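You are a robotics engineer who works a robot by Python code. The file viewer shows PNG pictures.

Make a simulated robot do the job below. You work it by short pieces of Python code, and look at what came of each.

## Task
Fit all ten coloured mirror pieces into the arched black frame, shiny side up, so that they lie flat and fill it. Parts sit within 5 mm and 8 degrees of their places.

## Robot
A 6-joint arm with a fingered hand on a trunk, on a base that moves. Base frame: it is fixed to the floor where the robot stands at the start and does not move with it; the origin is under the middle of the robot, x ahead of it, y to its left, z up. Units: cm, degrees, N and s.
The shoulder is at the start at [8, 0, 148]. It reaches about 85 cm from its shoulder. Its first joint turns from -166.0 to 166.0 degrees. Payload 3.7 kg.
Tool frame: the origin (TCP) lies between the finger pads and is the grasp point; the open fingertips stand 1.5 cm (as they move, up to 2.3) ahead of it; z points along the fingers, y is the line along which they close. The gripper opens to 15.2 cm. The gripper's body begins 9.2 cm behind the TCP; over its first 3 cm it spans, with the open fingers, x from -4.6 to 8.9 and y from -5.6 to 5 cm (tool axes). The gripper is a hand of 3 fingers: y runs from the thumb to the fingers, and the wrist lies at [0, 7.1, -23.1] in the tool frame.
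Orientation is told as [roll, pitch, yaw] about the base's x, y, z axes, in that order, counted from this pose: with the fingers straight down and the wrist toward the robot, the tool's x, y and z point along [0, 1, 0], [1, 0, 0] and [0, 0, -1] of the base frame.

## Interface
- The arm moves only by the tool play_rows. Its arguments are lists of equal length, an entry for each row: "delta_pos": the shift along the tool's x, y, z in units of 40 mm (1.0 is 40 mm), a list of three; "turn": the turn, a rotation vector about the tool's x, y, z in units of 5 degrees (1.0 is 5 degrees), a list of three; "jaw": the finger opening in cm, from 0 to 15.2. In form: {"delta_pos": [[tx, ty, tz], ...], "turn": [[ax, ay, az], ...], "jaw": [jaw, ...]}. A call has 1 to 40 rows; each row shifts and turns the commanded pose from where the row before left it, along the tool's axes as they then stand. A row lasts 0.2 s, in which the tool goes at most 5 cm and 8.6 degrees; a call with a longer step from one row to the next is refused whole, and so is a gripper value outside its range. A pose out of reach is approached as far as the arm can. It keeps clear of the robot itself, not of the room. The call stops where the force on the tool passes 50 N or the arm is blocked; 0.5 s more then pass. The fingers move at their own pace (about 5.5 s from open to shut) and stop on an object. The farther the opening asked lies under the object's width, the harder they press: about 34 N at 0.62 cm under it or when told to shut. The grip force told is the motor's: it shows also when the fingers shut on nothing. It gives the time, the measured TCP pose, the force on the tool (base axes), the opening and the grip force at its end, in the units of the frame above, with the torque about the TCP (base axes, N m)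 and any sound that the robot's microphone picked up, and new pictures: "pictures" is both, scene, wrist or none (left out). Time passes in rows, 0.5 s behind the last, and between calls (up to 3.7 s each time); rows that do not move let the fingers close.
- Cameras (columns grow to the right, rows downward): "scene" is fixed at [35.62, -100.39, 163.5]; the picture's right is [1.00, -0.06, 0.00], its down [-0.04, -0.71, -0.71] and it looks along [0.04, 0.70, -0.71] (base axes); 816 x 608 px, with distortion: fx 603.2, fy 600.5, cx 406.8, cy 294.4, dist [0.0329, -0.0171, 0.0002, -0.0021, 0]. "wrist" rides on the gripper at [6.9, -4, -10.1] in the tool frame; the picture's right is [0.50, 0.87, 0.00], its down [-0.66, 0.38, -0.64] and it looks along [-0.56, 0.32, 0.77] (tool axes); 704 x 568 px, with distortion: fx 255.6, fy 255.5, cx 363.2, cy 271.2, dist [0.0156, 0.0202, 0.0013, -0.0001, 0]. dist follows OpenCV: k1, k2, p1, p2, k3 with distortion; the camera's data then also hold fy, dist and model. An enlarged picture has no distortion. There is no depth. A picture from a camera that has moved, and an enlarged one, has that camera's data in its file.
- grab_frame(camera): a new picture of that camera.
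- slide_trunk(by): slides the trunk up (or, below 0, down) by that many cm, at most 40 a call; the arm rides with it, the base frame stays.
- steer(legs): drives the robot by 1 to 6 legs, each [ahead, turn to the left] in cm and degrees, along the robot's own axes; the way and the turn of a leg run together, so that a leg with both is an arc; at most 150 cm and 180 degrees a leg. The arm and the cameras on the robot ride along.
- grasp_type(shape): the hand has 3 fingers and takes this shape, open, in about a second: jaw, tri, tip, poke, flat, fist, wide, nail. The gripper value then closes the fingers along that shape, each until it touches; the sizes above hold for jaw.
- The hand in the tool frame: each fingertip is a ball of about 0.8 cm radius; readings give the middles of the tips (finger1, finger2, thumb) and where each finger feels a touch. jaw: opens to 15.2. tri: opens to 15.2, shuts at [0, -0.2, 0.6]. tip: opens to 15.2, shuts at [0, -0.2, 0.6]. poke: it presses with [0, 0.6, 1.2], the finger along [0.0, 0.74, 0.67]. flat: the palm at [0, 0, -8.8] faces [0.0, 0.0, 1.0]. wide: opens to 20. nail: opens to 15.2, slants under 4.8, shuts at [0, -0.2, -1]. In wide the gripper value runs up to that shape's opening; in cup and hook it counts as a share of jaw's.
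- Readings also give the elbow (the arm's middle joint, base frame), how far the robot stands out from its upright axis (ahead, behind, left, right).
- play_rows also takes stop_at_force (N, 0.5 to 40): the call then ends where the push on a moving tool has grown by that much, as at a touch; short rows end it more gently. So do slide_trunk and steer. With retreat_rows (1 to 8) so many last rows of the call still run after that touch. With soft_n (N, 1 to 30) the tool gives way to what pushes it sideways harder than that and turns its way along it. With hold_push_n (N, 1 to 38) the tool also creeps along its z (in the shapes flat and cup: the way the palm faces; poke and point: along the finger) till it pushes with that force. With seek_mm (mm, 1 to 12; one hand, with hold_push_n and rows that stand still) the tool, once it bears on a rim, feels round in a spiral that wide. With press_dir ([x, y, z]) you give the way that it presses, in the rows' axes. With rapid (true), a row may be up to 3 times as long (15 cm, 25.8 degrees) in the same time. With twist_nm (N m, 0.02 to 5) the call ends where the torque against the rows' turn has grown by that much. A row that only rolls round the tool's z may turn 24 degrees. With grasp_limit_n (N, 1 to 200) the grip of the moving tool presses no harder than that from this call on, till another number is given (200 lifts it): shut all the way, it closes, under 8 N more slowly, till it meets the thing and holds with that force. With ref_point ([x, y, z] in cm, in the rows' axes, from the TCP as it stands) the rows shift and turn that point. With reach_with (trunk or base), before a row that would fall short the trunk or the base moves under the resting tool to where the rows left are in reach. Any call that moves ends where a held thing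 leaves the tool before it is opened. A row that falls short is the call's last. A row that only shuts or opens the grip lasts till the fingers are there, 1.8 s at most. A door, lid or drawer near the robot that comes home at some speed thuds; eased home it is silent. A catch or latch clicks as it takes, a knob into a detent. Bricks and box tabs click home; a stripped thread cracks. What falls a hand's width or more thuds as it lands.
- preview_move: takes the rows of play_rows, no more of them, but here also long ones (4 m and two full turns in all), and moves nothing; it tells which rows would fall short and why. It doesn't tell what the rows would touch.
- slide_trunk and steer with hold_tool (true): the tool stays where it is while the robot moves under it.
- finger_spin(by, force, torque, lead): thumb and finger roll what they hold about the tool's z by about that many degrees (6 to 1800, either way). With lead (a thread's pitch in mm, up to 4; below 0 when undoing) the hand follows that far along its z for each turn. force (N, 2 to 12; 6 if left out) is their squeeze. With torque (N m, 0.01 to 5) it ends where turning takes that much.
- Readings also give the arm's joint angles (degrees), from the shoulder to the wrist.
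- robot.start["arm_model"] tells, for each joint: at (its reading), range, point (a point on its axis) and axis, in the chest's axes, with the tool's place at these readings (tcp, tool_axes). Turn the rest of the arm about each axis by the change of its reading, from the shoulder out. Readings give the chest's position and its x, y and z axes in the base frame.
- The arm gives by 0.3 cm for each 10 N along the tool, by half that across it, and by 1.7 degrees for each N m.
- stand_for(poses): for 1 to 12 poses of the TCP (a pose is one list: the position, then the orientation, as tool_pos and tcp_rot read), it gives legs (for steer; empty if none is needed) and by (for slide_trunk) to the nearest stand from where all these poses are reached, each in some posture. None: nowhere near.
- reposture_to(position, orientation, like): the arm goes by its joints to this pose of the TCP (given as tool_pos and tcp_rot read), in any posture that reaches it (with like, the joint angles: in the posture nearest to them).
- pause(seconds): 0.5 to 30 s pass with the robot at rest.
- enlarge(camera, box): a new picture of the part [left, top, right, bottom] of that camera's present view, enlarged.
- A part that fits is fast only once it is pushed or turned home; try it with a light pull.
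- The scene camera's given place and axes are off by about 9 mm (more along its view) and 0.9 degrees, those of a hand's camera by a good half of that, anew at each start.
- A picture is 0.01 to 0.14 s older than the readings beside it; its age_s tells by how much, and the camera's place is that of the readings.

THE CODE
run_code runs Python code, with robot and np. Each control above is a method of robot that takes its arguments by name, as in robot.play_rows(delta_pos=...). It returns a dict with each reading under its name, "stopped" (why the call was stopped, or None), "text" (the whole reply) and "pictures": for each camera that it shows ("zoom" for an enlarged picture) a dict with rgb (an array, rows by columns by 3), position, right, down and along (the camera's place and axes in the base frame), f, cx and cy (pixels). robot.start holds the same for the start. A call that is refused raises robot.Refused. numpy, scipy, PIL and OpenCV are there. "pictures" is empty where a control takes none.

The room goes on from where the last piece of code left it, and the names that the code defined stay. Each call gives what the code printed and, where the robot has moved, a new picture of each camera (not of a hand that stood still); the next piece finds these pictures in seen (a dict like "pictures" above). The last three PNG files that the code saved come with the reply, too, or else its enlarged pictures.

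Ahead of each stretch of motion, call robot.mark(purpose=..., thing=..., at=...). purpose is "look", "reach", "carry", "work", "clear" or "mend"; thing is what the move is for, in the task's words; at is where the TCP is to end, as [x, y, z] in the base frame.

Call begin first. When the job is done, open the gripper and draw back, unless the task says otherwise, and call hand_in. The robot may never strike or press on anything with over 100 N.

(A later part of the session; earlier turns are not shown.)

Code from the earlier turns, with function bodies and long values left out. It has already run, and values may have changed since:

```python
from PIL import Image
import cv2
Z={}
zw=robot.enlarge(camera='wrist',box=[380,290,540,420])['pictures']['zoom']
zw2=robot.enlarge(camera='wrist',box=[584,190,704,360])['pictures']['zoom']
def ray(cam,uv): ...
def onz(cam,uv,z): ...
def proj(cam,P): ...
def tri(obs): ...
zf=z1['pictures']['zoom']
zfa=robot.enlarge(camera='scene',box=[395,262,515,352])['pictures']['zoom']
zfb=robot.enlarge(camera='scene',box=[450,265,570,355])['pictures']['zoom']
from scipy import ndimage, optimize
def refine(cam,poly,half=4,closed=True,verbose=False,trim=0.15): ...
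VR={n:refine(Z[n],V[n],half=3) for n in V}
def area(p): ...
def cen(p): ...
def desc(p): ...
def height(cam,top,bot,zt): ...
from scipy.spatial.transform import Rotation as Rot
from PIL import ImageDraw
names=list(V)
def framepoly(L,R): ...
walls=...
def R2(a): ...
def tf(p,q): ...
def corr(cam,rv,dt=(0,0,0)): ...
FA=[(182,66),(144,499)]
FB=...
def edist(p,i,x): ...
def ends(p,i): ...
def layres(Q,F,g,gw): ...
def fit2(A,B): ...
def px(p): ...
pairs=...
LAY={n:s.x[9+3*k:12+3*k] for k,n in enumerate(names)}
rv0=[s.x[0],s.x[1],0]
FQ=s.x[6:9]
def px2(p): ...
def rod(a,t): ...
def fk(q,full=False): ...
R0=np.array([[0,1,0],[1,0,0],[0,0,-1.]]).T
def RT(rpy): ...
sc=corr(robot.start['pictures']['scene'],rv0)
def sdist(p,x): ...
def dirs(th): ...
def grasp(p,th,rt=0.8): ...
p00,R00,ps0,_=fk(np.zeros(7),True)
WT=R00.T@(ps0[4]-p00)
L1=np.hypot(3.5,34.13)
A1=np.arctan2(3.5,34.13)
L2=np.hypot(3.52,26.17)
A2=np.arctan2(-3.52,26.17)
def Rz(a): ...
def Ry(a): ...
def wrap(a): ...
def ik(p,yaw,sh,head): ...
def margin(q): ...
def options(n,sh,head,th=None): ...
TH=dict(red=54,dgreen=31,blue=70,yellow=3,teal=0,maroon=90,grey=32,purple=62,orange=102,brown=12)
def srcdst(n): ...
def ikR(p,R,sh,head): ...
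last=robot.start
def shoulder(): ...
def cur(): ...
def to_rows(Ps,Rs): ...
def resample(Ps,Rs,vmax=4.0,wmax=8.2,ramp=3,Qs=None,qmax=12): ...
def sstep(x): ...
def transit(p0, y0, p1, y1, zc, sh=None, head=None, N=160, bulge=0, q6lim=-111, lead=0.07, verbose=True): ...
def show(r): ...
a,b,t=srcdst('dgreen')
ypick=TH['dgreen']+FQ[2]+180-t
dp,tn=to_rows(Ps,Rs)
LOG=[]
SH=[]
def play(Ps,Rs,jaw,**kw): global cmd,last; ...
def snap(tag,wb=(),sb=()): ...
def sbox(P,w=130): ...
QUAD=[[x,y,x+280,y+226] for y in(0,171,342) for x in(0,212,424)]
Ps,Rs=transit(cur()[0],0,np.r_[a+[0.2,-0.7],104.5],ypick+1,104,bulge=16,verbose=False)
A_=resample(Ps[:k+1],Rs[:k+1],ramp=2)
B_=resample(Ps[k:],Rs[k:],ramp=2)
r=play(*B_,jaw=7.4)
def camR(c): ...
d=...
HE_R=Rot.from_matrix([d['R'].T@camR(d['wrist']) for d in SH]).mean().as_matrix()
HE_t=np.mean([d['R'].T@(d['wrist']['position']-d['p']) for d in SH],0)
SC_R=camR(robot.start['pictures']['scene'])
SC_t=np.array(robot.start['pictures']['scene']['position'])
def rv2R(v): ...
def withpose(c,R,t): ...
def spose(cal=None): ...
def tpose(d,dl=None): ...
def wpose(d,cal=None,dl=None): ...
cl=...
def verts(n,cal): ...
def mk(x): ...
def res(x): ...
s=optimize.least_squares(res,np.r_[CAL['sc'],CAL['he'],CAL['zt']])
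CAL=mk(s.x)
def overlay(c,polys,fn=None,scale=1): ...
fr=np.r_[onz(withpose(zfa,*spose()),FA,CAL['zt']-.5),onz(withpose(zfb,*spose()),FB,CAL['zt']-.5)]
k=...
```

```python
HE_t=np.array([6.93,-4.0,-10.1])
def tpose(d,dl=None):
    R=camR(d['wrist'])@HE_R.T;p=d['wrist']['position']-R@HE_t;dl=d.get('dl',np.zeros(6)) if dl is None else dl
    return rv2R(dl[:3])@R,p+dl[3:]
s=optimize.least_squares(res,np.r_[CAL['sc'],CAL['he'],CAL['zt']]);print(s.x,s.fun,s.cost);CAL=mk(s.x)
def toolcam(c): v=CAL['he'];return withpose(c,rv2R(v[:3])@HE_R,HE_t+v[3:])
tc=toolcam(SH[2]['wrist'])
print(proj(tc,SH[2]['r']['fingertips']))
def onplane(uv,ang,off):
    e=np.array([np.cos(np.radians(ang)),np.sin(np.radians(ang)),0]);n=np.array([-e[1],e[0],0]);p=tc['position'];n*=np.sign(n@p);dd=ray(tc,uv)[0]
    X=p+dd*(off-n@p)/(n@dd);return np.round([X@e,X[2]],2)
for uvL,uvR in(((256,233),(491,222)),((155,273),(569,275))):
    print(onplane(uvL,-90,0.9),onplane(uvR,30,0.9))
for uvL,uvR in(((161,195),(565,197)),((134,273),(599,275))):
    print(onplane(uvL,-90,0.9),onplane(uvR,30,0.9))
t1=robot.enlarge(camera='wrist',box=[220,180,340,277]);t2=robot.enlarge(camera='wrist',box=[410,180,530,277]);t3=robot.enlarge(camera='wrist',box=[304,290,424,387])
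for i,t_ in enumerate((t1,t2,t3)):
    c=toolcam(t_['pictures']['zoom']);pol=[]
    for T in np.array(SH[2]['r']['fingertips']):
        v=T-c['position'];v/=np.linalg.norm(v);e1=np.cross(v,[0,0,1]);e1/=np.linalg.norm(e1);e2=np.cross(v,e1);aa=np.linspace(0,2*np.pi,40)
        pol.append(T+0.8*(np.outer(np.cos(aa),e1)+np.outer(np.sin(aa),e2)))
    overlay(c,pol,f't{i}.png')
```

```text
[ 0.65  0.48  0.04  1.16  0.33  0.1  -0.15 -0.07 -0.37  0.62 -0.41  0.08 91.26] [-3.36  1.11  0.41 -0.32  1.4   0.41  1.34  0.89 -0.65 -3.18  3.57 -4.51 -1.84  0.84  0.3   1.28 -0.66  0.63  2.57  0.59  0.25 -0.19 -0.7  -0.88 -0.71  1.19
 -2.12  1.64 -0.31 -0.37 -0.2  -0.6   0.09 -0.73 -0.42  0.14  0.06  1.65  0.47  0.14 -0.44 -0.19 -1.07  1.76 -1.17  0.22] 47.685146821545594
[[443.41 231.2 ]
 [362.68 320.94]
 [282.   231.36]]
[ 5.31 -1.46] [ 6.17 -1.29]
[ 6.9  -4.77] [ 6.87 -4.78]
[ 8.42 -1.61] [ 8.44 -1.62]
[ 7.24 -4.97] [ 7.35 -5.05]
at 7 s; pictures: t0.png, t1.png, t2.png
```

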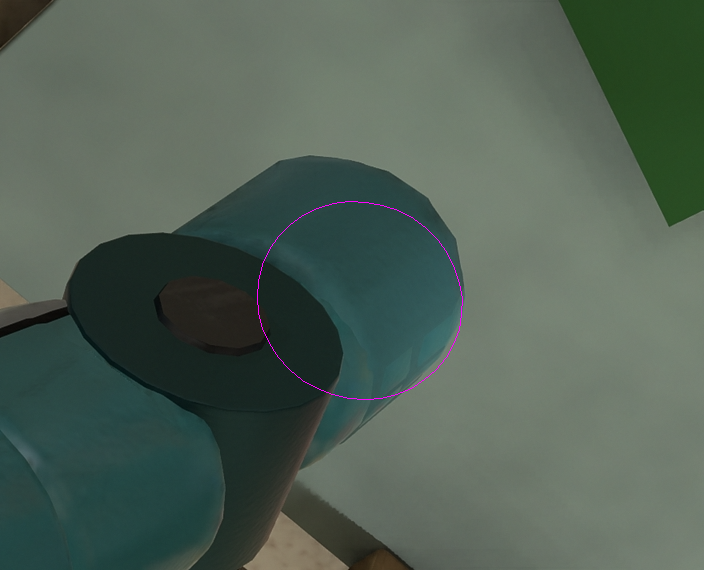

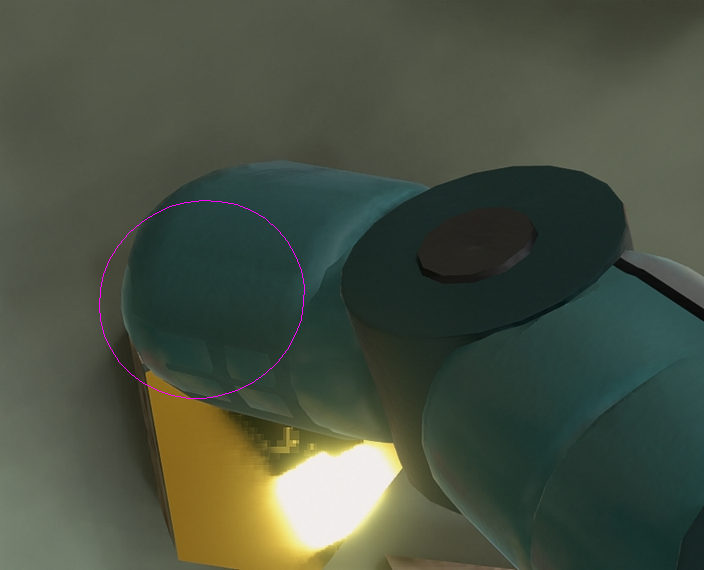

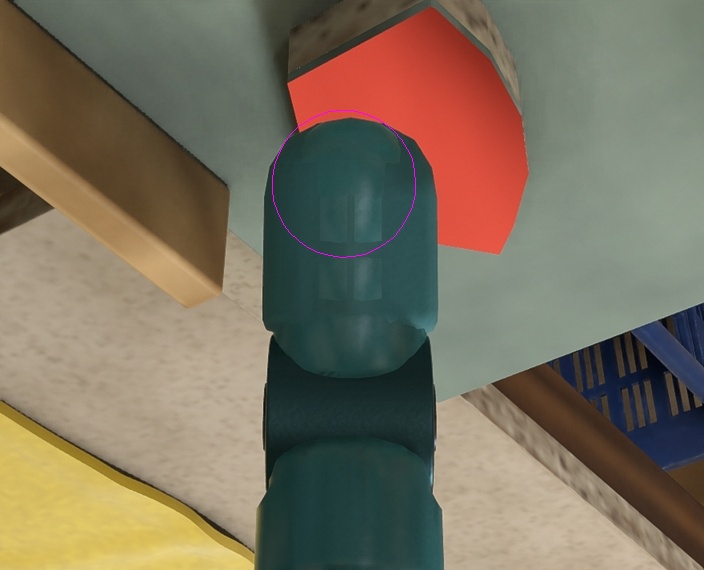

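```python
def hand_spheres(d):
    out=[]
    for k,T in enumerate(np.array(d['r']['fingertips'])):
        r=np.hypot(T[0],T[1]);e=np.r_[T[:2]/r,0];z=np.array([0,0,1.]);f=np.clip((8.4-r)/3.9,0,1.2)
        J1=e*(r+(0.85 if k==2 else 1.65)*f)+z*(T[2]-2.0);J2=e*(7.3-0.42*((8.4-r)/3.9)**3)+z*-4.8;J3=e*3.3+z*-9.3
        for a,b,ra,rb in((T+e*0.15,J1,1.2,1.45),(J1,J2,1.45,1.65),(J2,J3,1.65,1.3)):
            for t in np.linspace(0,1,7): out.append(np.r_[a+(b-a)*t,ra+(rb-ra)*t])
    out+= [[0,0,-12,4.9],[0,3,-17,5],[0,7,-23,6]]
    out=np.array(out);R,p=tpose(d);cb=np.array([[8.4,-4.9,-11.5,2.4],[5.5,-3.2,-12,1.2]])
    out[:,:3]=out[:,:3]@R.T+p;cb[:,:3]=cb[:,:3]@R.T+p
    return out,cb
def vis_sph(c0,X,sph):
    if sph is None or len(sph)==0: return np.ones(len(X),bool)
    D=X-c0;L=np.linalg.norm(D,axis=1);D=D/L[:,None];C=sph[:,:3]-c0;t=np.clip(D@C.T,0,L[:,None])
    dd=(C**2).sum(1)[None]-2*t*(D@C.T)+t*t
    return (dd>sph[:,3]**2).all(1)
def vis_prism(c0,X,top,th,m=0.06):
    p=top[:,:2];e=np.roll(p,-1,0)-p;nn=np.c_[e[:,1],-e[:,0],np.zeros(len(p))]/np.linalg.norm(e,axis=1)[:,None];z=top[:,2].mean()
    N=np.r_[nn,[[0,0,1],[0,0,-1]]];b=np.r_[(nn[:,:2]*p).sum(1)+m,z-0.06,-(z-th)+m]
    D=c0-X;den=D@N.T;num=b-X@N.T
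    with np.errstate(divide='ignore',invalid='ignore'): t=num/den
    lo=np.where(den<0,t,-np.inf).max(1);hi=np.where(den>0,t,np.inf).min(1)
    return ~(np.maximum(lo,0)<np.minimum(hi,1))
def smimg(c):
    if '_sm' not in c: c['_sm']=ndimage.gaussian_filter(np.sqrt(c['rgb'].astype(np.float32)+6)*16,(0.8,0.8,0))
    return c['_sm']
def meas_edge(c,img,A,B,inpt,half_cm,visf,first=0.45,trim=0.12):
    L=np.linalg.norm(B-A);c0=c['position']
    if L<0.5 or min((A-c0)@c['along'],(B-c0)@c['along'])<2: return None
    ab=proj(c,[A,B]);n=int(np.clip(np.linalg.norm(ab[1]-ab[0])/3,4,150))
    s=np.linspace(trim/L,1-trim/L,n);X=A+(B-A)*s[:,None];q=proj(c,X)
    dep=np.median((X-c0)@c['along']);half=float(np.clip(half_cm*c['f']/dep,3.5,45))
    H,W=img.shape[:2];ok=(q[:,0]>half+2)&(q[:,0]<W-half-3)&(q[:,1]>half+2)&(q[:,1]<H-half-3)
    if ok.sum()<5: return None
    ok&=visf(X)
    if ok.sum()<5: return None
    q=q[ok];t=(ab[1]-ab[0])/np.linalg.norm(ab[1]-ab[0]);nn=np.array([t[1],-t[0]])
    if (proj(c,inpt)[0]-ab[0])@nn>0: nn=-nn
    u=(q-q[0])@t;ln=u[-1]
    if ln<14: return None
    u=u/ln*2-1;st=0.5;o=np.arange(-half-1,half+1.01,st)
    P=q[:,None]+o[None,:,None]*nn
    pr=cv2.remap(img,P[...,0].astype(np.float32),P[...,1].astype(np.float32),cv2.INTER_LINEAR)
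    g=np.linalg.norm(pr[:,4:]-pr[:,:-4],axis=-1);oo=o[2:-2];gs=np.sqrt(np.minimum(g,60))
    ms=min(half,max(1.5,ln*0.035));sl=np.arange(-ms,ms+.01,0.5);sc_=[]
    idx=np.arange(len(oo))
    for m in sl:
        j=idx[None]+np.round(m*u/st).astype(int)[:,None];v=np.take_along_axis(gs,np.clip(j,0,len(oo)-1),1)*((j>=0)&(j<len(oo)));sc_.append(v.mean(0)**2)
    sc_=np.array(sc_);bi=np.unravel_index(sc_.argmax(),sc_.shape)[0];row=sc_[bi]
    if row.max()<5: return None
    pk=[j for j in range(1,len(oo)-1) if row[j]>=row[max(0,j-3):j+4].max() and row[j]>max(5,first*row.max(),1.8*np.median(row) if half>8 else 0)]
    if not pk: return None
    l0=oo[pk[0]]+sl[bi]*u
    for it in range(2):
        w=np.where(abs(oo[None]-l0[:,None])<=2.0,g,0);pkv=w.max(1);w=np.maximum(w-0.65*pkv[:,None],0);off=(w*oo).sum(1)/(w.sum(1)+1e-9)
        k=pkv>max(4,0.25*np.median(pkv))
        for _ in range(3):
            if k.sum()<5: return None
            cf=np.polyfit(u[k],off[k],1);r=off-np.polyval(cf,u);sd=1.48*np.median(abs(r[k]));k=k&(abs(r)<max(0.3,2.5*sd))
        l0=np.polyval(cf,u)
    if k.sum()<5 or k.mean()<0.5 or sd>0.5: return None
    ii=np.where(k)[0][[0,-1]];uv=q[ii]+l0[ii,None]*nn
    ry=np.c_[(uv[:,0]-c['cx'])/c['f'],(uv[:,1]-c['cy'])/c['f'],[1,1]]
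    return dict(uv=uv,ry=ry,f=c['f'],w=float(min(1,np.sqrt(k.sum()/20))),sd=sd,off=l0[ii]*dep/c['f'])
def offset_poly(p,w):
    e=np.roll(p,-1,0)-p;nn=np.c_[e[:,1],-e[:,0]]/np.linalg.norm(e,axis=1)[:,None];m=np.roll(nn,1,0)
    return p+w*(nn+m)/(1+(nn*m).sum(1))[:,None]
def z3(p,z): return np.c_[p,np.full(len(p),z)]
def frame_model(f):
    # x,y,yaw,L,R,w,zrim,zfloor,zmat
    p=framepoly(f[3],f[4]);i=tf(p,f[:3]);o=tf(offset_poly(p,f[5]),f[:3])
    return {'Fi':z3(i,f[6]),'Fb':z3(i,f[7]),'Fo':z3(o,f[6]),'Fm':z3(o,f[8])}
THK=1.7
def measure(craw,pose,M,sph,half_cm,only=None):
    img=smimg(craw);c=withpose(craw,*pose);c0=c['position'];out=[]
    for n,P in M.items():
        if only is not None and n not in only: continue
        others=[m for m in M if m!=n and m[0]!='F' and (n[0]=='F' or np.linalg.norm(M[m].mean(0)-P.mean(0))<14)]
        def visf(X):
            v=vis_sph(c0,X,sph)
            for m in others: v&=vis_prism(c0,X,M[m],THK)
            if n in('Fo','Fm'):   # the cleats
                fl=(X[:,:2]-FRM[:2])@R2(FRM[2]);mid=(FRM[4]-FRM[3])/2
                if n=='Fm': v&=(abs(fl[:,1])>4.2)&(abs(fl[:,0]-mid)>4.2)
            return v
        for i in range(len(P)):
            A,B=ends(P,i);e=B-A;nn=np.array([e[1],-e[0],0]);nn/=np.linalg.norm(nn);mid=(A+B)/2;v=(c0-mid);fac=(v@nn)/v[2]
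            if n=='Fi' and fac<0.03 or n=='Fb' and fac>-0.1 or n=='Fo' and fac>-0.03 or n=='Fm' and fac<0.1: continue
            if n[0]!='F' and 0<fac<0.2: continue
            h=half_cm[n] if isinstance(half_cm,dict) else half_cm
            m=meas_edge(c,img,A,B,mid-nn*0.5,h,visf,first=0.95 if n[0]=='F' else 0.3)
            if m: m.update(n=n,i=i);out.append(m)
    return out
def eres(ms,pose,M):
    if not ms: return np.zeros(0)
    R,t=pose;A=np.array([M[m['n']][m['i']] for m in ms]);B=np.array([M[m['n']][(m['i']+1)%len(M[m['n']])] for m in ms])
    N=np.cross((A-t)@R,(B-t)@R);N/=np.linalg.norm(N[:,:2],axis=1)[:,None]
    ry=np.array([m['ry'] for m in ms]);dep=np.linalg.norm((A+B)/2-t,axis=1)
    sig=np.hypot(0.35/np.array([m['f']*m['w'] for m in ms]),0.006/dep)
    return (np.einsum('ijk,ik->ij',ry,N)/sig[:,None]).ravel()
def drawm(craw,pose,M,ms,fn=None):
    c=withpose(craw,*pose);im=overlay(c,[M[n] for n in M if n not in('Fm','Fb')]);dr=ImageDraw.Draw(im)
    for m in ms:
        for q in m['uv']: dr.ellipse([q[0]-2,q[1]-2,q[0]+2,q[1]+2],outline=(255,255,0))
    if fn: im.save(fn)
    return im
PV={n:verts(n,CAL)[:,:2] for n in names}
fr=np.r_[onz(withpose(zfa,*spose()),FA,CAL['zt']-.5),onz(withpose(zfb,*spose()),FB,CAL['zt']-.5)][:,:2]
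fq=fit2(framepoly(12.87,7.76),fr);oc=onz(withpose(zfa,*spose()),[(82,540)],CAL['zt']-.5)[:,:2];print((oc-fq[:2])@R2(fq[2]))
FRM=np.r_[fq,12.87,7.76,1.4,CAL['zt']-.5,CAL['zt']-1.3,CAL['zt']-1.7]
def world0(PV,zt,FRM): M={n:z3(PV[n],zt) for n in names};M.update(frame_model(FRM));return M
M=world0(PV,CAL['zt'],FRM)
def gather(M,hs,hw):
    OB=[]
    for c in list(Z.values())+[zfa,zfb]: OB.append((-1,c,measure(c,spose(),M,None,hs)))
    for k,d in enumerate(SH):
        if not d.get('init',True): continue
        for c in d['wz']: OB.append((k,c,measure(c,wpose(d),M,hand_spheres(d)[0],hw)))
    return OB
import time;t0=time.time()
OB=gather(M,0.12,0.3);print([(k,len(m)) for k,c,m in OB],time.time()-t0)
nv=np.cumsum([0]+[len(PV[n])*2 for n in names])
def BA(OB,loss='cauchy',fs=2):
    global CAL,FRM,PV
    ks=sorted({k for k,c,m in OB if k>=0});G={k:sum([m for kk,c,m in OB if kk==k],[]) for k in [-1]+ks}
    pv0=np.concatenate([PV[n].ravel() for n in names])
    def un(x):
        cal=mk(x);f=x[13:22];v=x[22:22+nv[-1]];return cal,f,{n:v[nv[i]:nv[i+1]].reshape(-1,2) for i,n in enumerate(names)},x[22+nv[-1]:].reshape(-1,6)
    def rob(r): return np.sign(r)*fs*np.sqrt(np.log1p((r/fs)**2))
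    def res(x):
        cal,f,pv,dl=un(x);M=world0(pv,cal['zt'],f)
        r=[rob(eres(G[-1],spose(cal),M))]+[rob(eres(G[k],wpose(SH[k],cal,dl[j]),M)) for j,k in enumerate(ks)]
        r+=[np.concatenate([(verts(n,cal)[:,:2]-pv[n]).ravel()/0.1 for n in names]),x[:3]/0.6,x[3:6]/0.7,x[6:9]/0.35,x[9:12]/0.35,(dl/np.array([.08]*3+[.05]*3)).ravel()]
        return np.concatenate(r)
    x0=np.r_[CAL['sc'],CAL['he'],CAL['zt'],FRM,pv0,np.concatenate([SH[k].get('dl',np.zeros(6)) for k in ks])]
    s=optimize.least_squares(res,x0,max_nfev=40,x_scale='jac');CAL,FRM,PV,dl=un(s.x)
    sd=np.sqrt(np.diag(np.linalg.pinv(s.jac.T@s.jac)))
    for j,k in enumerate(ks): SH[k]['dl']=dl[j]
    M=world0(PV,CAL['zt'],FRM)
    print('sc',CAL['sc'],'he',CAL['he'],'zt %.2f'%CAL['zt'],'\nsd',sd[:22],'\nFRM',np.round(FRM,3).tolist(),'\ndl',dl)
    for k in [-1]+ks:
        r=eres(G[k],spose() if k<0 else wpose(SH[k]),M);print(k,len(r),'mad %.2f out %d'%(1.48*np.median(abs(r)),(abs(r)>4).sum()))
    return M
M=BA(OB,fs=6);OB=gather(M,0.1,0.1);M=BA(OB);print(time.time()-t0)
```

```text
[[-14.29  -9.13]]
[(-1, 17), (-1, 9), (-1, 13), (-1, 23), (-1, 22), (-1, 17), (-1, 8), (-1, 7), (-1, 7), (-1, 6), (-1, 11), (-1, 23), (0, 7), (0, 5), (1, 5), (1, 18), (1, 8), (1, 3), (1, 12), (1, 12), (1, 0), (1, 1), (1, 0), (2, 0), (2, 2), (2, 9), (2, 0), (2, 10), (2, 8), (2, 0), (2, 0), (2, 0)] 1.1327474117279053
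sc [0.57 0.55 0.13 1.22 0.15 0.47] he [ 0.23 -0.02 -0.3   0.55 -0.13  0.1 ] zt 91.29 
sd [0.03 0.02 0.1  0.12 0.2  0.22 0.06 0.06 0.1  0.08 0.1  0.3  0.36 0.06 0.04 0.1  0.04 0.02 0.01 0.36 0.36 0.37] 
FRM [55.114, -29.788, -7.776, 12.884, 7.79, 1.322, 90.911, 90.076, 89.572] 
dl [[ 0.09 -0.19 -0.18 -0.01  0.02  0.03]
 [ 0.03  0.01  0.08  0.02 -0.01 -0.11]
 [ 0.13 -0.12  0.13 -0.01 -0.01  0.08]]
-1 326 mad 0.32 out 0
0 24 mad 1.13 out 3
1 118 mad 0.67 out 9
2 58 mad 0.55 out 0
sc [ 0.56  0.56 -0.1   0.71 -0.02  0.67] he [ 0.27  0.07 -0.16  0.36 -0.22  0.17] zt 91.11 
sd [0.03 0.02 0.1  0.13 0.19 0.22 0.05 0.05 0.1  0.08 0.1  0.3  0.36 0.06 0.05 0.1  0.04 0.02 0.01 0.36 0.36 0.36] 
FRM [54.954, -29.697, -8.028, 13.008, 7.808, 1.361, 90.716, 89.911, 89.406] 
dl [[ 0.11  0.04 -0.06 -0.01  0.01 -0.04]
 [ 0.02  0.03 -0.01  0.01 -0.   -0.03]
 [ 0.06  0.06  0.08 -0.   -0.01  0.07]]
-1 330 mad 0.27 out 0
0 24 mad 0.35 out 0
1 150 mad 0.38 out 4
2 72 mad 0.37 out 0
5.9498796463012695
at 7 s; pictures: none, as the robot has not moved
```

```python
last=robot.slide_trunk(by=-8);show(last)
def wbox(P,w=200):
    u,v=proj(toolcam(SH[0]['wrist']),P)[0];h=w*568/704;u=np.clip(u,w/2,704-w/2);v=np.clip(v,h/2,568-h/2);return [u-w/2,v-h/2,u+w/2,v+h/2]
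d=snap('dgreen_pre',wb=QUAD[:6]+[wbox([0,0,3],220)],sb=[sbox(cur()[0]+[0,0,-2],130)])
d['dl']=SH[2]['dl'].copy()
OB=gather(M,0.1,0.2);M=BA(OB,fs=5);OB=gather(M,0.08,0.08);M=BA(OB)
def balls(d,c,rad=0.8):
    R,p=tpose(d);pol=[]
    for T in np.array(d['r']['fingertips'])@R.T+p:
        v=T-c['position'];v/=np.linalg.norm(v);e1=np.cross(v,[0,0,1]);e1/=np.linalg.norm(e1);e2=np.cross(v,e1);aa=np.linspace(0,2*np.pi,40)
        pol.append(T+rad*(np.outer(np.cos(aa),e1)+np.outer(np.sin(aa),e2)))
    return pol
c=withpose(d['sz'][0],*spose());overlay(c,balls(d,c)+[M['dgreen']],'a.png')
c=withpose(d['wz'][-1],*wpose(d));overlay(c,balls(d,c)+[M['dgreen']],'b.png')
c=withpose(SH[1]['sz'][0],*spose());overlay(c,balls(SH[1],c),'c.png')
for d in SH: print(tpose(d)[1]-d['p'])
```

```text
{'stopped': None, 'time_s': 8.6, 'tool_pos': [66.32, -1.61, 96.39], 'tcp_rot': [0.2, 0.1, -163.4], 'ft_force': [0.6, -1.0, -0.2], 'ft_torque': [-0.03, 0.0, 0.01], 'gripper_width': 7.32, 'finger_force': 0.0, 'fingertips': [[3.93, 2.19, 0.6], [-3.89, 2.27, 0.64], [0.01, -4.49, 0.61]], 'joint angles': [3.9, 41.7, 0.0, 61.5, 14.2, -65.7, 157.9], 'trunk travel left (down, up)': [-76.0, 8.0], 'robot x, y, heading': [-0.18, 0.0, 0.1], 'chest position': [0.06, 0.04, 140.08]}
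sc [ 0.54  0.57 -0.04  0.76  0.01  0.78] he [ 0.28  0.07 -0.2   0.36 -0.22  0.11] zt 91.17 
sd [0.02 0.02 0.09 0.11 0.17 0.21 0.05 0.05 0.09 0.07 0.09 0.28 0.33 0.05 0.04 0.09 0.03 0.02 0.01 0.33 0.33 0.33] 
FRM [54.938, -29.672, -7.98, 13.019, 7.812, 1.346, 90.791, 89.97, 89.464] 
dl [[ 0.1   0.03 -0.06 -0.    0.01 -0.03]
 [ 0.02  0.04 -0.    0.    0.   -0.02]
 [ 0.09  0.1   0.08 -0.05  0.    0.06]
 [-0.04 -0.05 -0.01  0.05 -0.01 -0.01]]
-1 330 mad 0.28 out 0
0 26 mad 0.40 out 0
1 150 mad 0.48 out 4
2 74 mad 0.48 out 2
3 44 mad 0.40 out 0
sc [ 0.57  0.57 -0.05  0.75 -0.    0.7 ] he [ 0.3   0.09 -0.2   0.35 -0.22  0.1 ] zt 91.16 
sd [0.02 0.02 0.09 0.11 0.17 0.21 0.05 0.05 0.09 0.07 0.09 0.28 0.33 0.05 0.04 0.09 0.03 0.02 0.01 0.33 0.33 0.33] 
FRM [54.922, -29.678, -7.988, 13.0, 7.804, 1.365, 90.773, 89.974, 89.469] 
dl [[ 0.09  0.03 -0.05 -0.    0.01 -0.03]
 [ 0.01  0.04 -0.01  0.    0.   -0.03]
 [ 0.08  0.09  0.09 -0.05  0.    0.07]
 [-0.04 -0.06 -0.02  0.05 -0.01 -0.01]]
-1 330 mad 0.30 out 0
0 24 mad 0.27 out 0
1 156 mad 0.39 out 4
2 74 mad 0.39 out 2
3 44 mad 0.40 out 0
[ 0.18 -0.11 -0.07]
[ 0.15 -0.03 -0.01]
[ 0.03 -0.19  0.08]
[ 0.07 -0.07  0.03]
at 9 s; pictures: scene, wrist, a.png, b.png, c.png
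```

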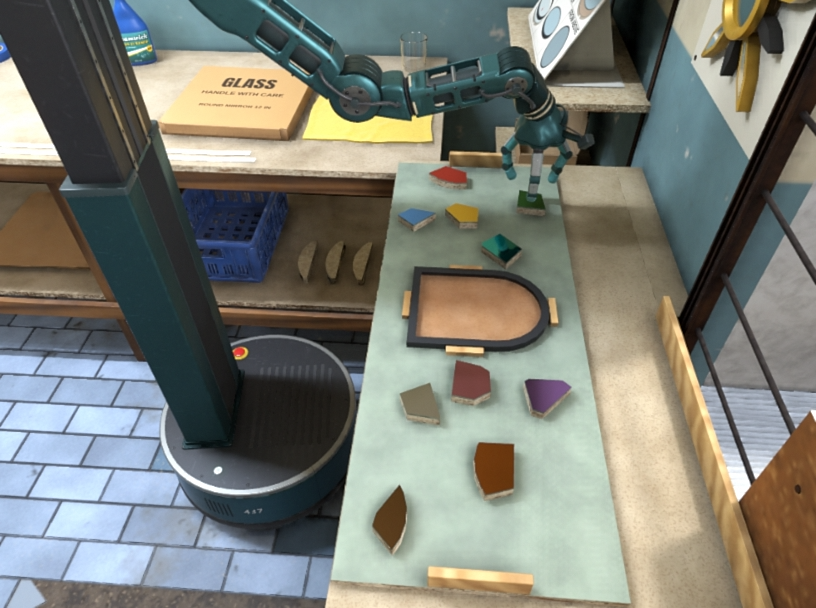

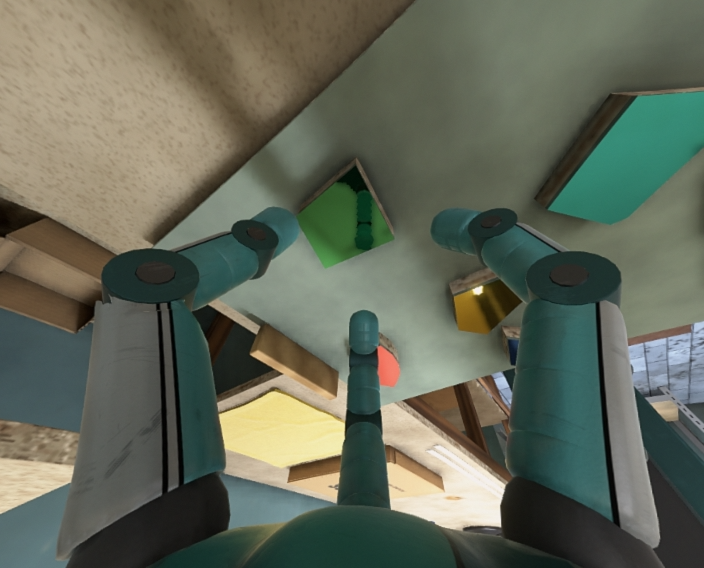

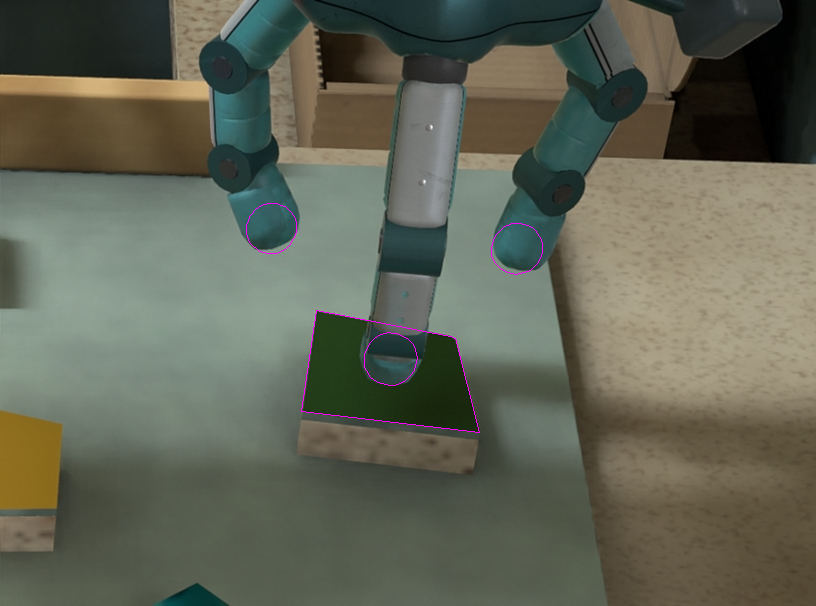

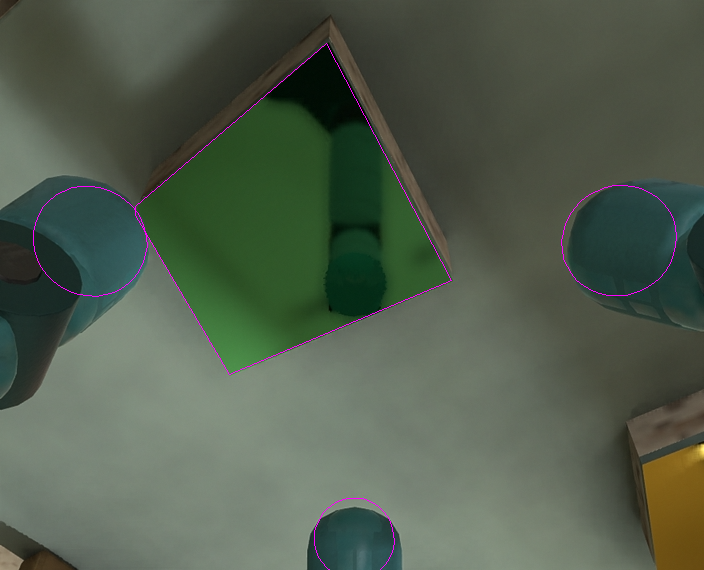

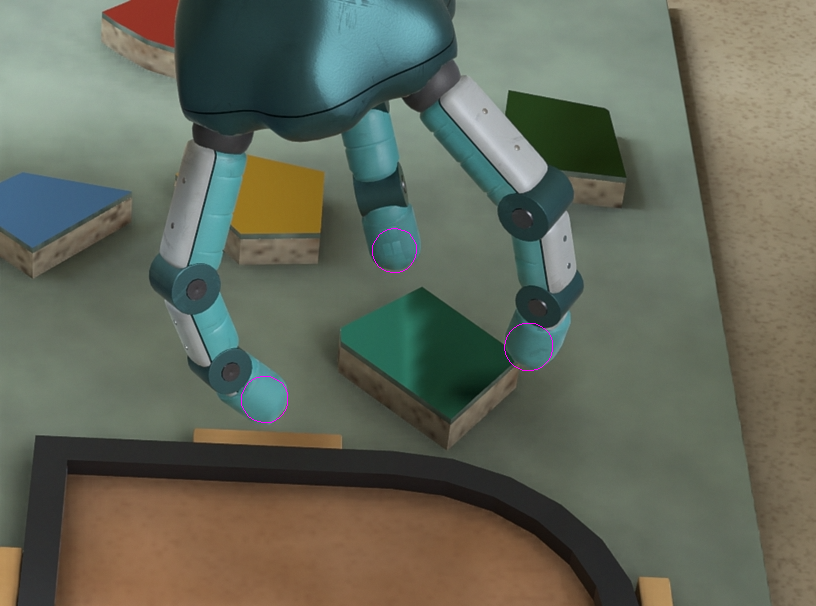

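```python
S={n:PV[n]-cen(PV[n]) for n in names};F=framepoly(FRM[3],FRM[4]);FQ=FRM[:3];P0=dict(PV)
def res(x):
    Q={n:tf(S[n],x[2+3*k:5+3*k]) for k,n in enumerate(names)};return np.array(layres(Q,F,x[0],x[1]))
s=optimize.least_squares(res,np.r_[0.05,0.13,np.concatenate([LAY[n] for n in names])]);print(np.round(s.x[:2],3).tolist(),np.std(s.fun),abs(s.fun).max())
LAY={n:s.x[2+3*k:5+3*k] for k,n in enumerate(names)};Q={n:tf(S[n],LAY[n]) for n in names}
def gaps(Q):
    gp={};gw={}
    for a,i,b,j in pairs:
        if a in Q and b in Q: gp[a,b]=edist(Q[a],i,ends(Q[b],j))
    if 'grey' in Q and 'dgreen' in Q: gp['grey','dgreen']=np.array([sdist(Q['dgreen'],v)[0] for v in ends(Q['grey'],1)])
    for a,i,j in walls:
        if a in Q: gw[a,j]=-edist(F,j,ends(Q[a],i))
    return gp,gw
def plan_layout(fixed={},wall=0.05,wall_n={'brown':0.11,'yellow':0.08}):
    free=[n for n in names if n not in fixed]
    def mkq(x):
        Q={n:tf(S[n],x[3*k:3*k+3]) for k,n in enumerate(free)};Q.update({n:tf(S[n],fixed[n]) for n in fixed});return Q
    def res(x):
        gp,gw=gaps(mkq(x))
        return np.r_[np.exp(-np.concatenate([v for k,v in gp.items() if k[0] in free or k[1] in free])/0.1),np.concatenate([[0]]+[30*np.minimum(0,v-wall_n.get(k[0],wall)) for k,v in gw.items() if k[0] in free]),(x-x0)*np.tile([0.2,0.2,0.1],len(free))]
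    x0=np.concatenate([LAY[n] for n in free]);x=optimize.least_squares(res,x0).x
    T={n:x[3*k:3*k+3] for k,n in enumerate(free)};T.update(fixed);return T
def report(T,only=None):
    gp,gw=gaps({n:tf(S[n],T[n]) for n in T})
    print('gaps mm:',', '.join('%s/%s %.1f %.1f'%(k[0],k[1],v[0]*10,v[1]*10) for k,v in list(gp.items())+list(gw.items()) if only is None or only in k))
    print('off nominal mm/deg:',{n:np.round([(T[n][0]-LAY[n][0])*10,(T[n][1]-LAY[n][1])*10,wrap(T[n][2]-LAY[n][2])],1).tolist() for n in T if only in(None,n)})
TGT=plan_layout();report(TGT)
GR={n:grasp(Q[n],TH[n])[0] for n in names}
for th in range(24,42,2):
    x,info=grasp(Q['dgreen'],th);print(th,x,' '.join('e%d:%+.0f/%.1f'%i for i in info))
print(srcdst('dgreen'),tpose(SH[-1])[1])
```

```text
[0.068, 0.111] 0.007130939700738714 0.019631754391103345
gaps mm: red/brown 1.1 1.1, brown/orange 1.0 1.0, brown/purple 0.8 0.6, orange/purple 1.1 0.9, red/purple 1.4 1.4, purple/teal 1.2 1.3, teal/red 1.4 1.0, teal/grey 1.2 1.1, purple/grey 0.8 0.8, purple/maroon 1.0 1.2, maroon/orange 1.1 1.0, maroon/grey 1.3 1.3, maroon/yellow 1.2 1.1, maroon/blue 1.0 0.9, blue/yellow 1.4 1.2, yellow/dgreen 1.4 1.2, yellow/grey 1.0 0.8, dgreen/teal 0.9 1.0, grey/dgreen 1.3 1.2, blue/0 0.5 0.5, yellow/0 0.8 0.8, dgreen/0 0.5 0.5, dgreen/1 0.5 0.5, teal/1 0.5 0.5, red/1 0.5 0.6, red/2 0.7 0.5, red/3 0.7 0.7, red/4 0.8 0.6, red/5 0.5 0.8, brown/6 1.1 1.1, brown/7 1.1 1.1, brown/8 1.1 1.1, brown/9 1.2 1.1, brown/10 1.1 1.1, orange/10 0.9 0.9, orange/11 0.8 0.7, orange/12 0.5 0.5, orange/13 0.6 0.5, orange/14 0.5 0.5, maroon/14 0.5 0.5, blue/14 0.5 0.5
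off nominal mm/deg: {'red': [0.1, -0.5, -0.1], 'dgreen': [-0.6, -0.6, -0.0], 'blue': [-0.6, 0.6, 0.1], 'yellow': [-0.4, -0.0, 0.1], 'teal': [-0.4, -0.6, 0.1], 'maroon': [-0.3, 0.6, 0.1], 'grey': [-0.2, -0.1, -0.1], 'purple': [-0.1, 0.1, -0.2], 'orange': [-0.0, 0.6, -0.1], 'brown': [0.0, 0.0, -0.0]}
24 [-10.69  -4.8    3.72] e1:-12/0.8 e4:+36/0.7 e0:+6/1.8
26 [-10.63  -4.81   3.69] e1:-14/0.7 e4:+34/0.8 e0:+4/2.0
28 [-10.58  -4.82   3.67] e1:-16/0.6 e4:+32/1.0 e0:+2/2.2
30 [-10.52  -4.83   3.66] e1:-18/0.5 e4:+30/1.1 e0:+0/2.4
32 [-10.47  -4.84   3.65] e1:-20/0.4 e4:+28/1.2 e0:-2/2.5
34 [-10.41  -4.86   3.65] e1:-22/0.3 e4:+26/1.3 e0:-4/2.7
36 [-10.36  -4.87   3.65] e1:-24/0.3 e4:+24/1.5 e0:-6/2.8
38 [-10.3   -4.88   3.65] e1:-26/0.2 e4:+22/1.6 e0:-8/2.6
40 [-10.25  -4.89   3.66] e1:-28/0.1 e4:+20/1.7 e0:-10/2.4
(array([67.01, -0.18]), array([ 43.86, -33.01]), np.float64(7.665219269909642)) [66.39 -1.68 96.42]
at 9 s; pictures: none, as the robot has not moved
```

```python
def yawof(R): M_=R@R0.T;return np.degrees(np.arctan2(M_[1,0]-M_[0,1],M_[0,0]+M_[1,1]))
def line(p0,Ra,p1,Rb,vmax=1.5,wmax=6,lat=0.6,ramp=2,N=40):
    s=np.linspace(0,1,N);u=sstep(s/lat) if lat else s
    p0=np.array(p0,float);p1=np.array(p1,float);Ps=p0+(p1-p0)*np.c_[u,u,s]
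    rv=Rot.from_matrix(Rb@Ra.T).as_rotvec();Rs=[Rot.from_rotvec(rv*t).as_matrix()@Ra for t in u]
    return resample(Ps,Rs,vmax=vmax,wmax=wmax,ramp=ramp)
def still(n): p,R=cur();return np.array([p]*(n+1)),np.array([R]*(n+1))
def cat(*segs): return np.concatenate([segs[0][0]]+[s[0][1:] for s in segs[1:]]),np.concatenate([segs[0][1]]+[s[1][1:] for s in segs[1:]])
def hold(seg,n): return cat(seg,(np.array([seg[0][-1]]*(n+1)),np.array([seg[1][-1]]*(n+1))))
def pickpose(n,k):
    a,b,t=srcdst(n);y1=TH[n]+FQ[2]+120*k+180;return a,wrap(y1-t),b,wrap(y1)
a,y0,b,y1=pickpose('dgreen',0)
R,p=tpose(SH[-1])
r=play(*line(p,R,np.r_[a,91.55],Rz(y0)@R0),jaw=7.4)
d=snap('dgreen_down',wb=[wbox([0,0,0.4],220),QUAD[2],QUAD[4]],sb=[sbox(cur()[0],130)])
def locate(d,M,hs=(0.3,0.08),only=None):
    d.setdefault('dl',np.zeros(6));sph=hand_spheres(d)[0]
    for h in hs:
        ms=sum([measure(c,wpose(d),M,hand_spheres(d)[0],h,only) for c in d['wz']],[])
        f=lambda x:np.r_[eres(ms,wpose(d,None,x),M),x/np.array([.1]*3+[.06]*3)]
        d['dl']=optimize.least_squares(f,d['dl'],loss='soft_l1',f_scale=2,x_scale=0.1).x
    r=f(d['dl'])[:-6];print('dl',d['dl'],len(ms),'mad %.2f'%(1.48*np.median(abs(r))),'out',(abs(r)>4).sum())
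locate(d,M);print(tpose(d)[1],yawof(tpose(d)[0]),a,y0)
c=withpose(d['sz'][0],*spose());overlay(c,balls(d,c)+[M['dgreen']],'a.png')
c=withpose(d['wz'][0],*wpose(d));overlay(c,balls(d,c)+[M['dgreen']],'b.png')
```

```text
at [66.91  0.02 91.59] rot [0.1, 0.0, -164.7] err [-0.1   0.2   0.04] [-0.1  -0.03 -0.05] w 7.32 F [-0.2, 0.1, 0.3] ff 0.0 stop None t 10.0
dl [-0.    0.05 -0.02  0.08 -0.13  0.04] 9 mad 0.18 out 0
[67.01 -0.18 91.55] -164.72735297129492 [67.01 -0.18] -164.65350330166535
at 10 s; pictures: scene, wrist, a.png, b.png
```

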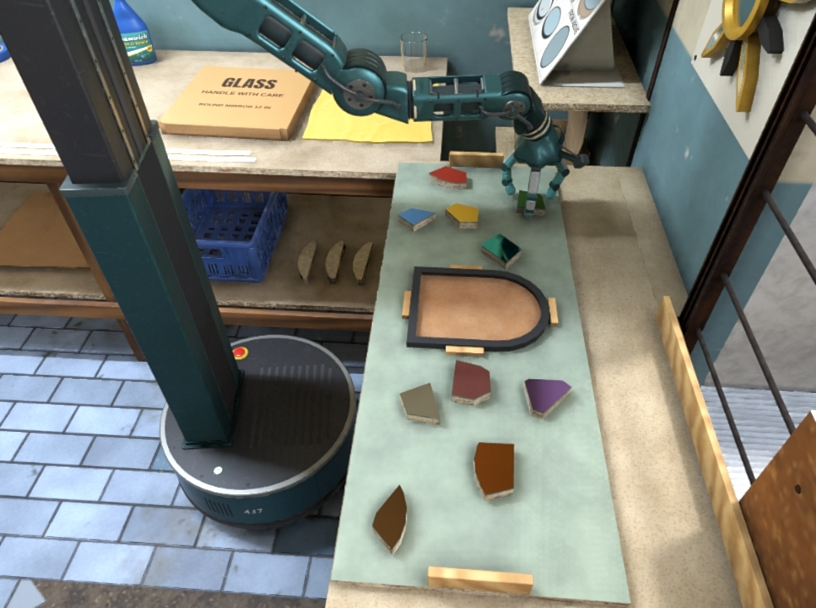

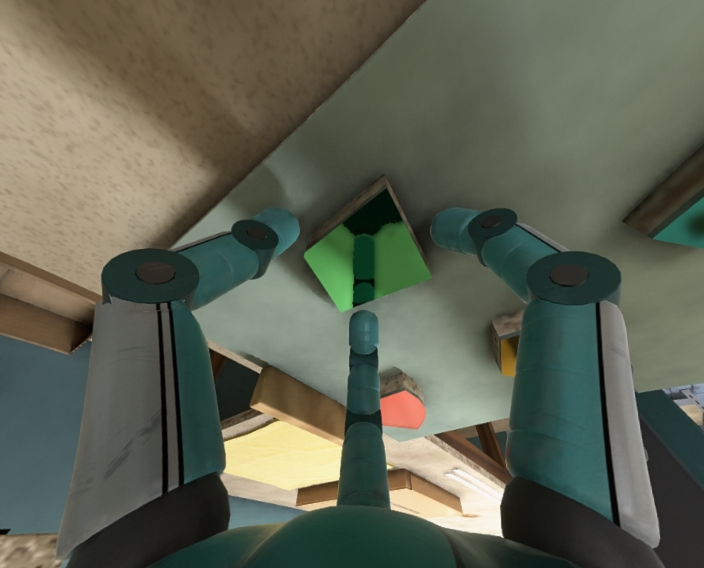

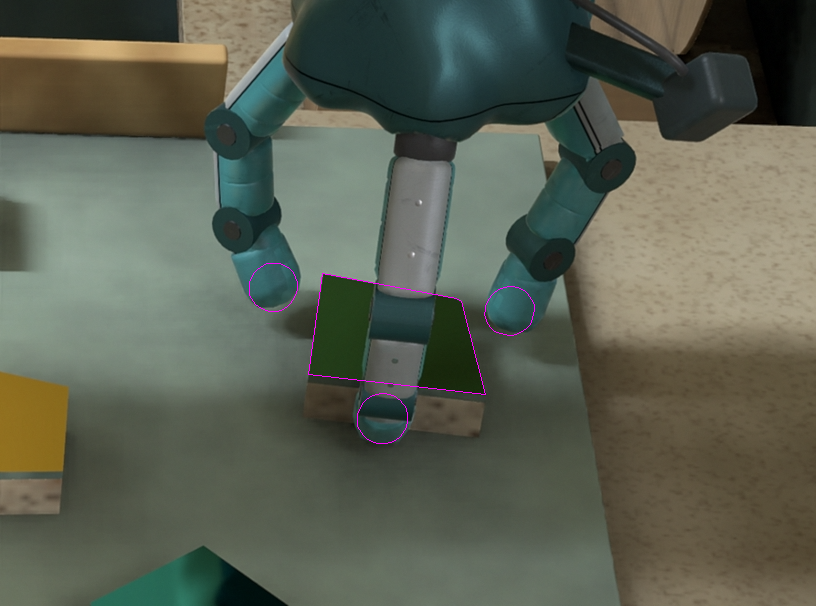

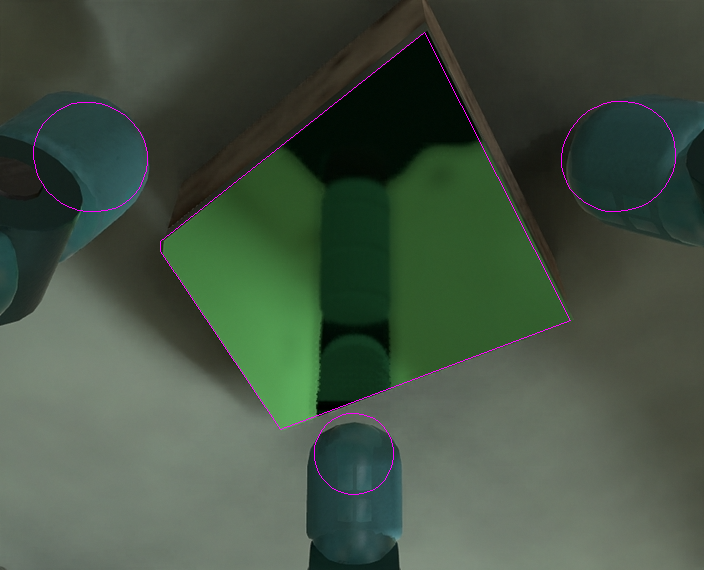

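```python
r=play(*still(1),jaw=0,grasp_limit_n=8);print(r['text'])
d=snap('dgreen_grip',wb=[wbox([0,0,0.4],220),QUAD[2],QUAD[4]],sb=[sbox(cur()[0],130)]);d['init']=False
M1={k:v for k,v in M.items()}
locate(d,M1,only=[n for n in M if n!='dgreen']);print(tpose(d)[1],yawof(tpose(d)[0]))
def ptop(n,q):  # q: x,y,yaw,z,tiltx,tilty
    return z3(S[n],0)@(rv2R([q[4],q[5],0])@Rz(q[2])).T+[q[0],q[1],q[3]]
ST={n:np.r_[cen(PV[n]),0,CAL['zt'],0,0] for n in names}
def fitpiece(d,M,n,q0,hs=(0.3,0.1,0.06),sig=(0.3,0.3,5,0.1,1.5,1.5),scene=True):
    q=np.array(q0,float)
    for h in hs:
        M[n]=ptop(n,q);sp,cb=hand_spheres(d)
        mw=sum([measure(c,wpose(d),M,sp,h,[n]) for c in d['wz']],[])
        ms=sum([measure(c,spose(),M,np.r_[sp,cb],h,[n]) for c in d['sz']],[]) if scene else []
        def f(x): m={n:ptop(n,x)};return np.r_[eres(mw,wpose(d),m),eres(ms,spose(),m),(x-q0)/np.array(sig)]
        q=optimize.least_squares(f,q,loss='soft_l1',f_scale=2,x_scale=np.array(sig)).x
    M[n]=ptop(n,q);print(n,np.round(q-q0,2),[m['i'] for m in mw],[m['i'] for m in ms],np.round(f(q)[:-6],1));return q
q=fitpiece(d,M1,'dgreen',ST['dgreen'])
c=withpose(d['sz'][0],*spose());overlay(c,balls(d,c)+[M1['dgreen']],'a.png')
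c=withpose(d['wz'][0],*wpose(d));overlay(c,balls(d,c)+[M1['dgreen']],'b.png')
```

```text
at [66.9   0.03 91.56] rot [0.1, 0.0, -164.7] err [-0.01  0.01 -0.03] [0. 0. 0.] w 5.27 F [1.1, -0.3, 0.1] ff 8.1 stop None t 11.4
time_s: 11.4
tool_pos: [66.9, 0.03, 91.56]
tcp_rot: [0.1, 0.0, -164.7]
ft_force: [1.1, -0.3, 0.1]
mean force: [0.21, 0.05, 0.12]
ft_torque: [-0.01, -0.02, -0.01]
gripper_width: 5.27
finger_force: 8.1
shape: jaw
fingertips: [[3.02, 1.71, 0.47], [-3.13, 1.7, 0.61], [-0.07, -3.31, 0.59]]
touch: [[2.41, 1.32, 0.58], [-2.82, 1.24, 0.46], [-0.17, -2.71, 0.61]]
joint angles: [2.1, 42.9, 0.0, 48.5, 13.8, -53.5, 158.2]
elbow: [33.86, -1.12, 117.12]
joints allow a turn about the tool's z of: [10.0, -40.0]
trunk travel left (down, up): [-76.0, 8.0]
robot x, y, heading: [-0.18, 0.0, 0.1]
stands out: [75.0, 26.8, 30.4, 30.4]
chest position: [0.09, 0.04, 140.08]
chest axes: [[1.0, 0.0, -0.0002], [0.0, 1.0, 0.0], [0.0002, 0.0, 1.0]]
dl [-0.04 -0.    0.01 -0.03 -0.05  0.02] 3 mad 0.13 out 0
[66.88 -0.11 91.5 ] -164.6844569864008
dgreen [-0.2   0.01  0.17  0.04 -0.13 -0.3 ] [1, 3, 4, 1, 3, 4] [0, 1, 3] [ 0.  -0.5  0.4  0.2 -0.1  1.   0.2 -0.2  0.7  0.3 -0.5  0.8  1.   1.9  1.3  0.7 -1.1 -0.9]
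at 11 s; pictures: scene, wrist, a.png, b.png
```

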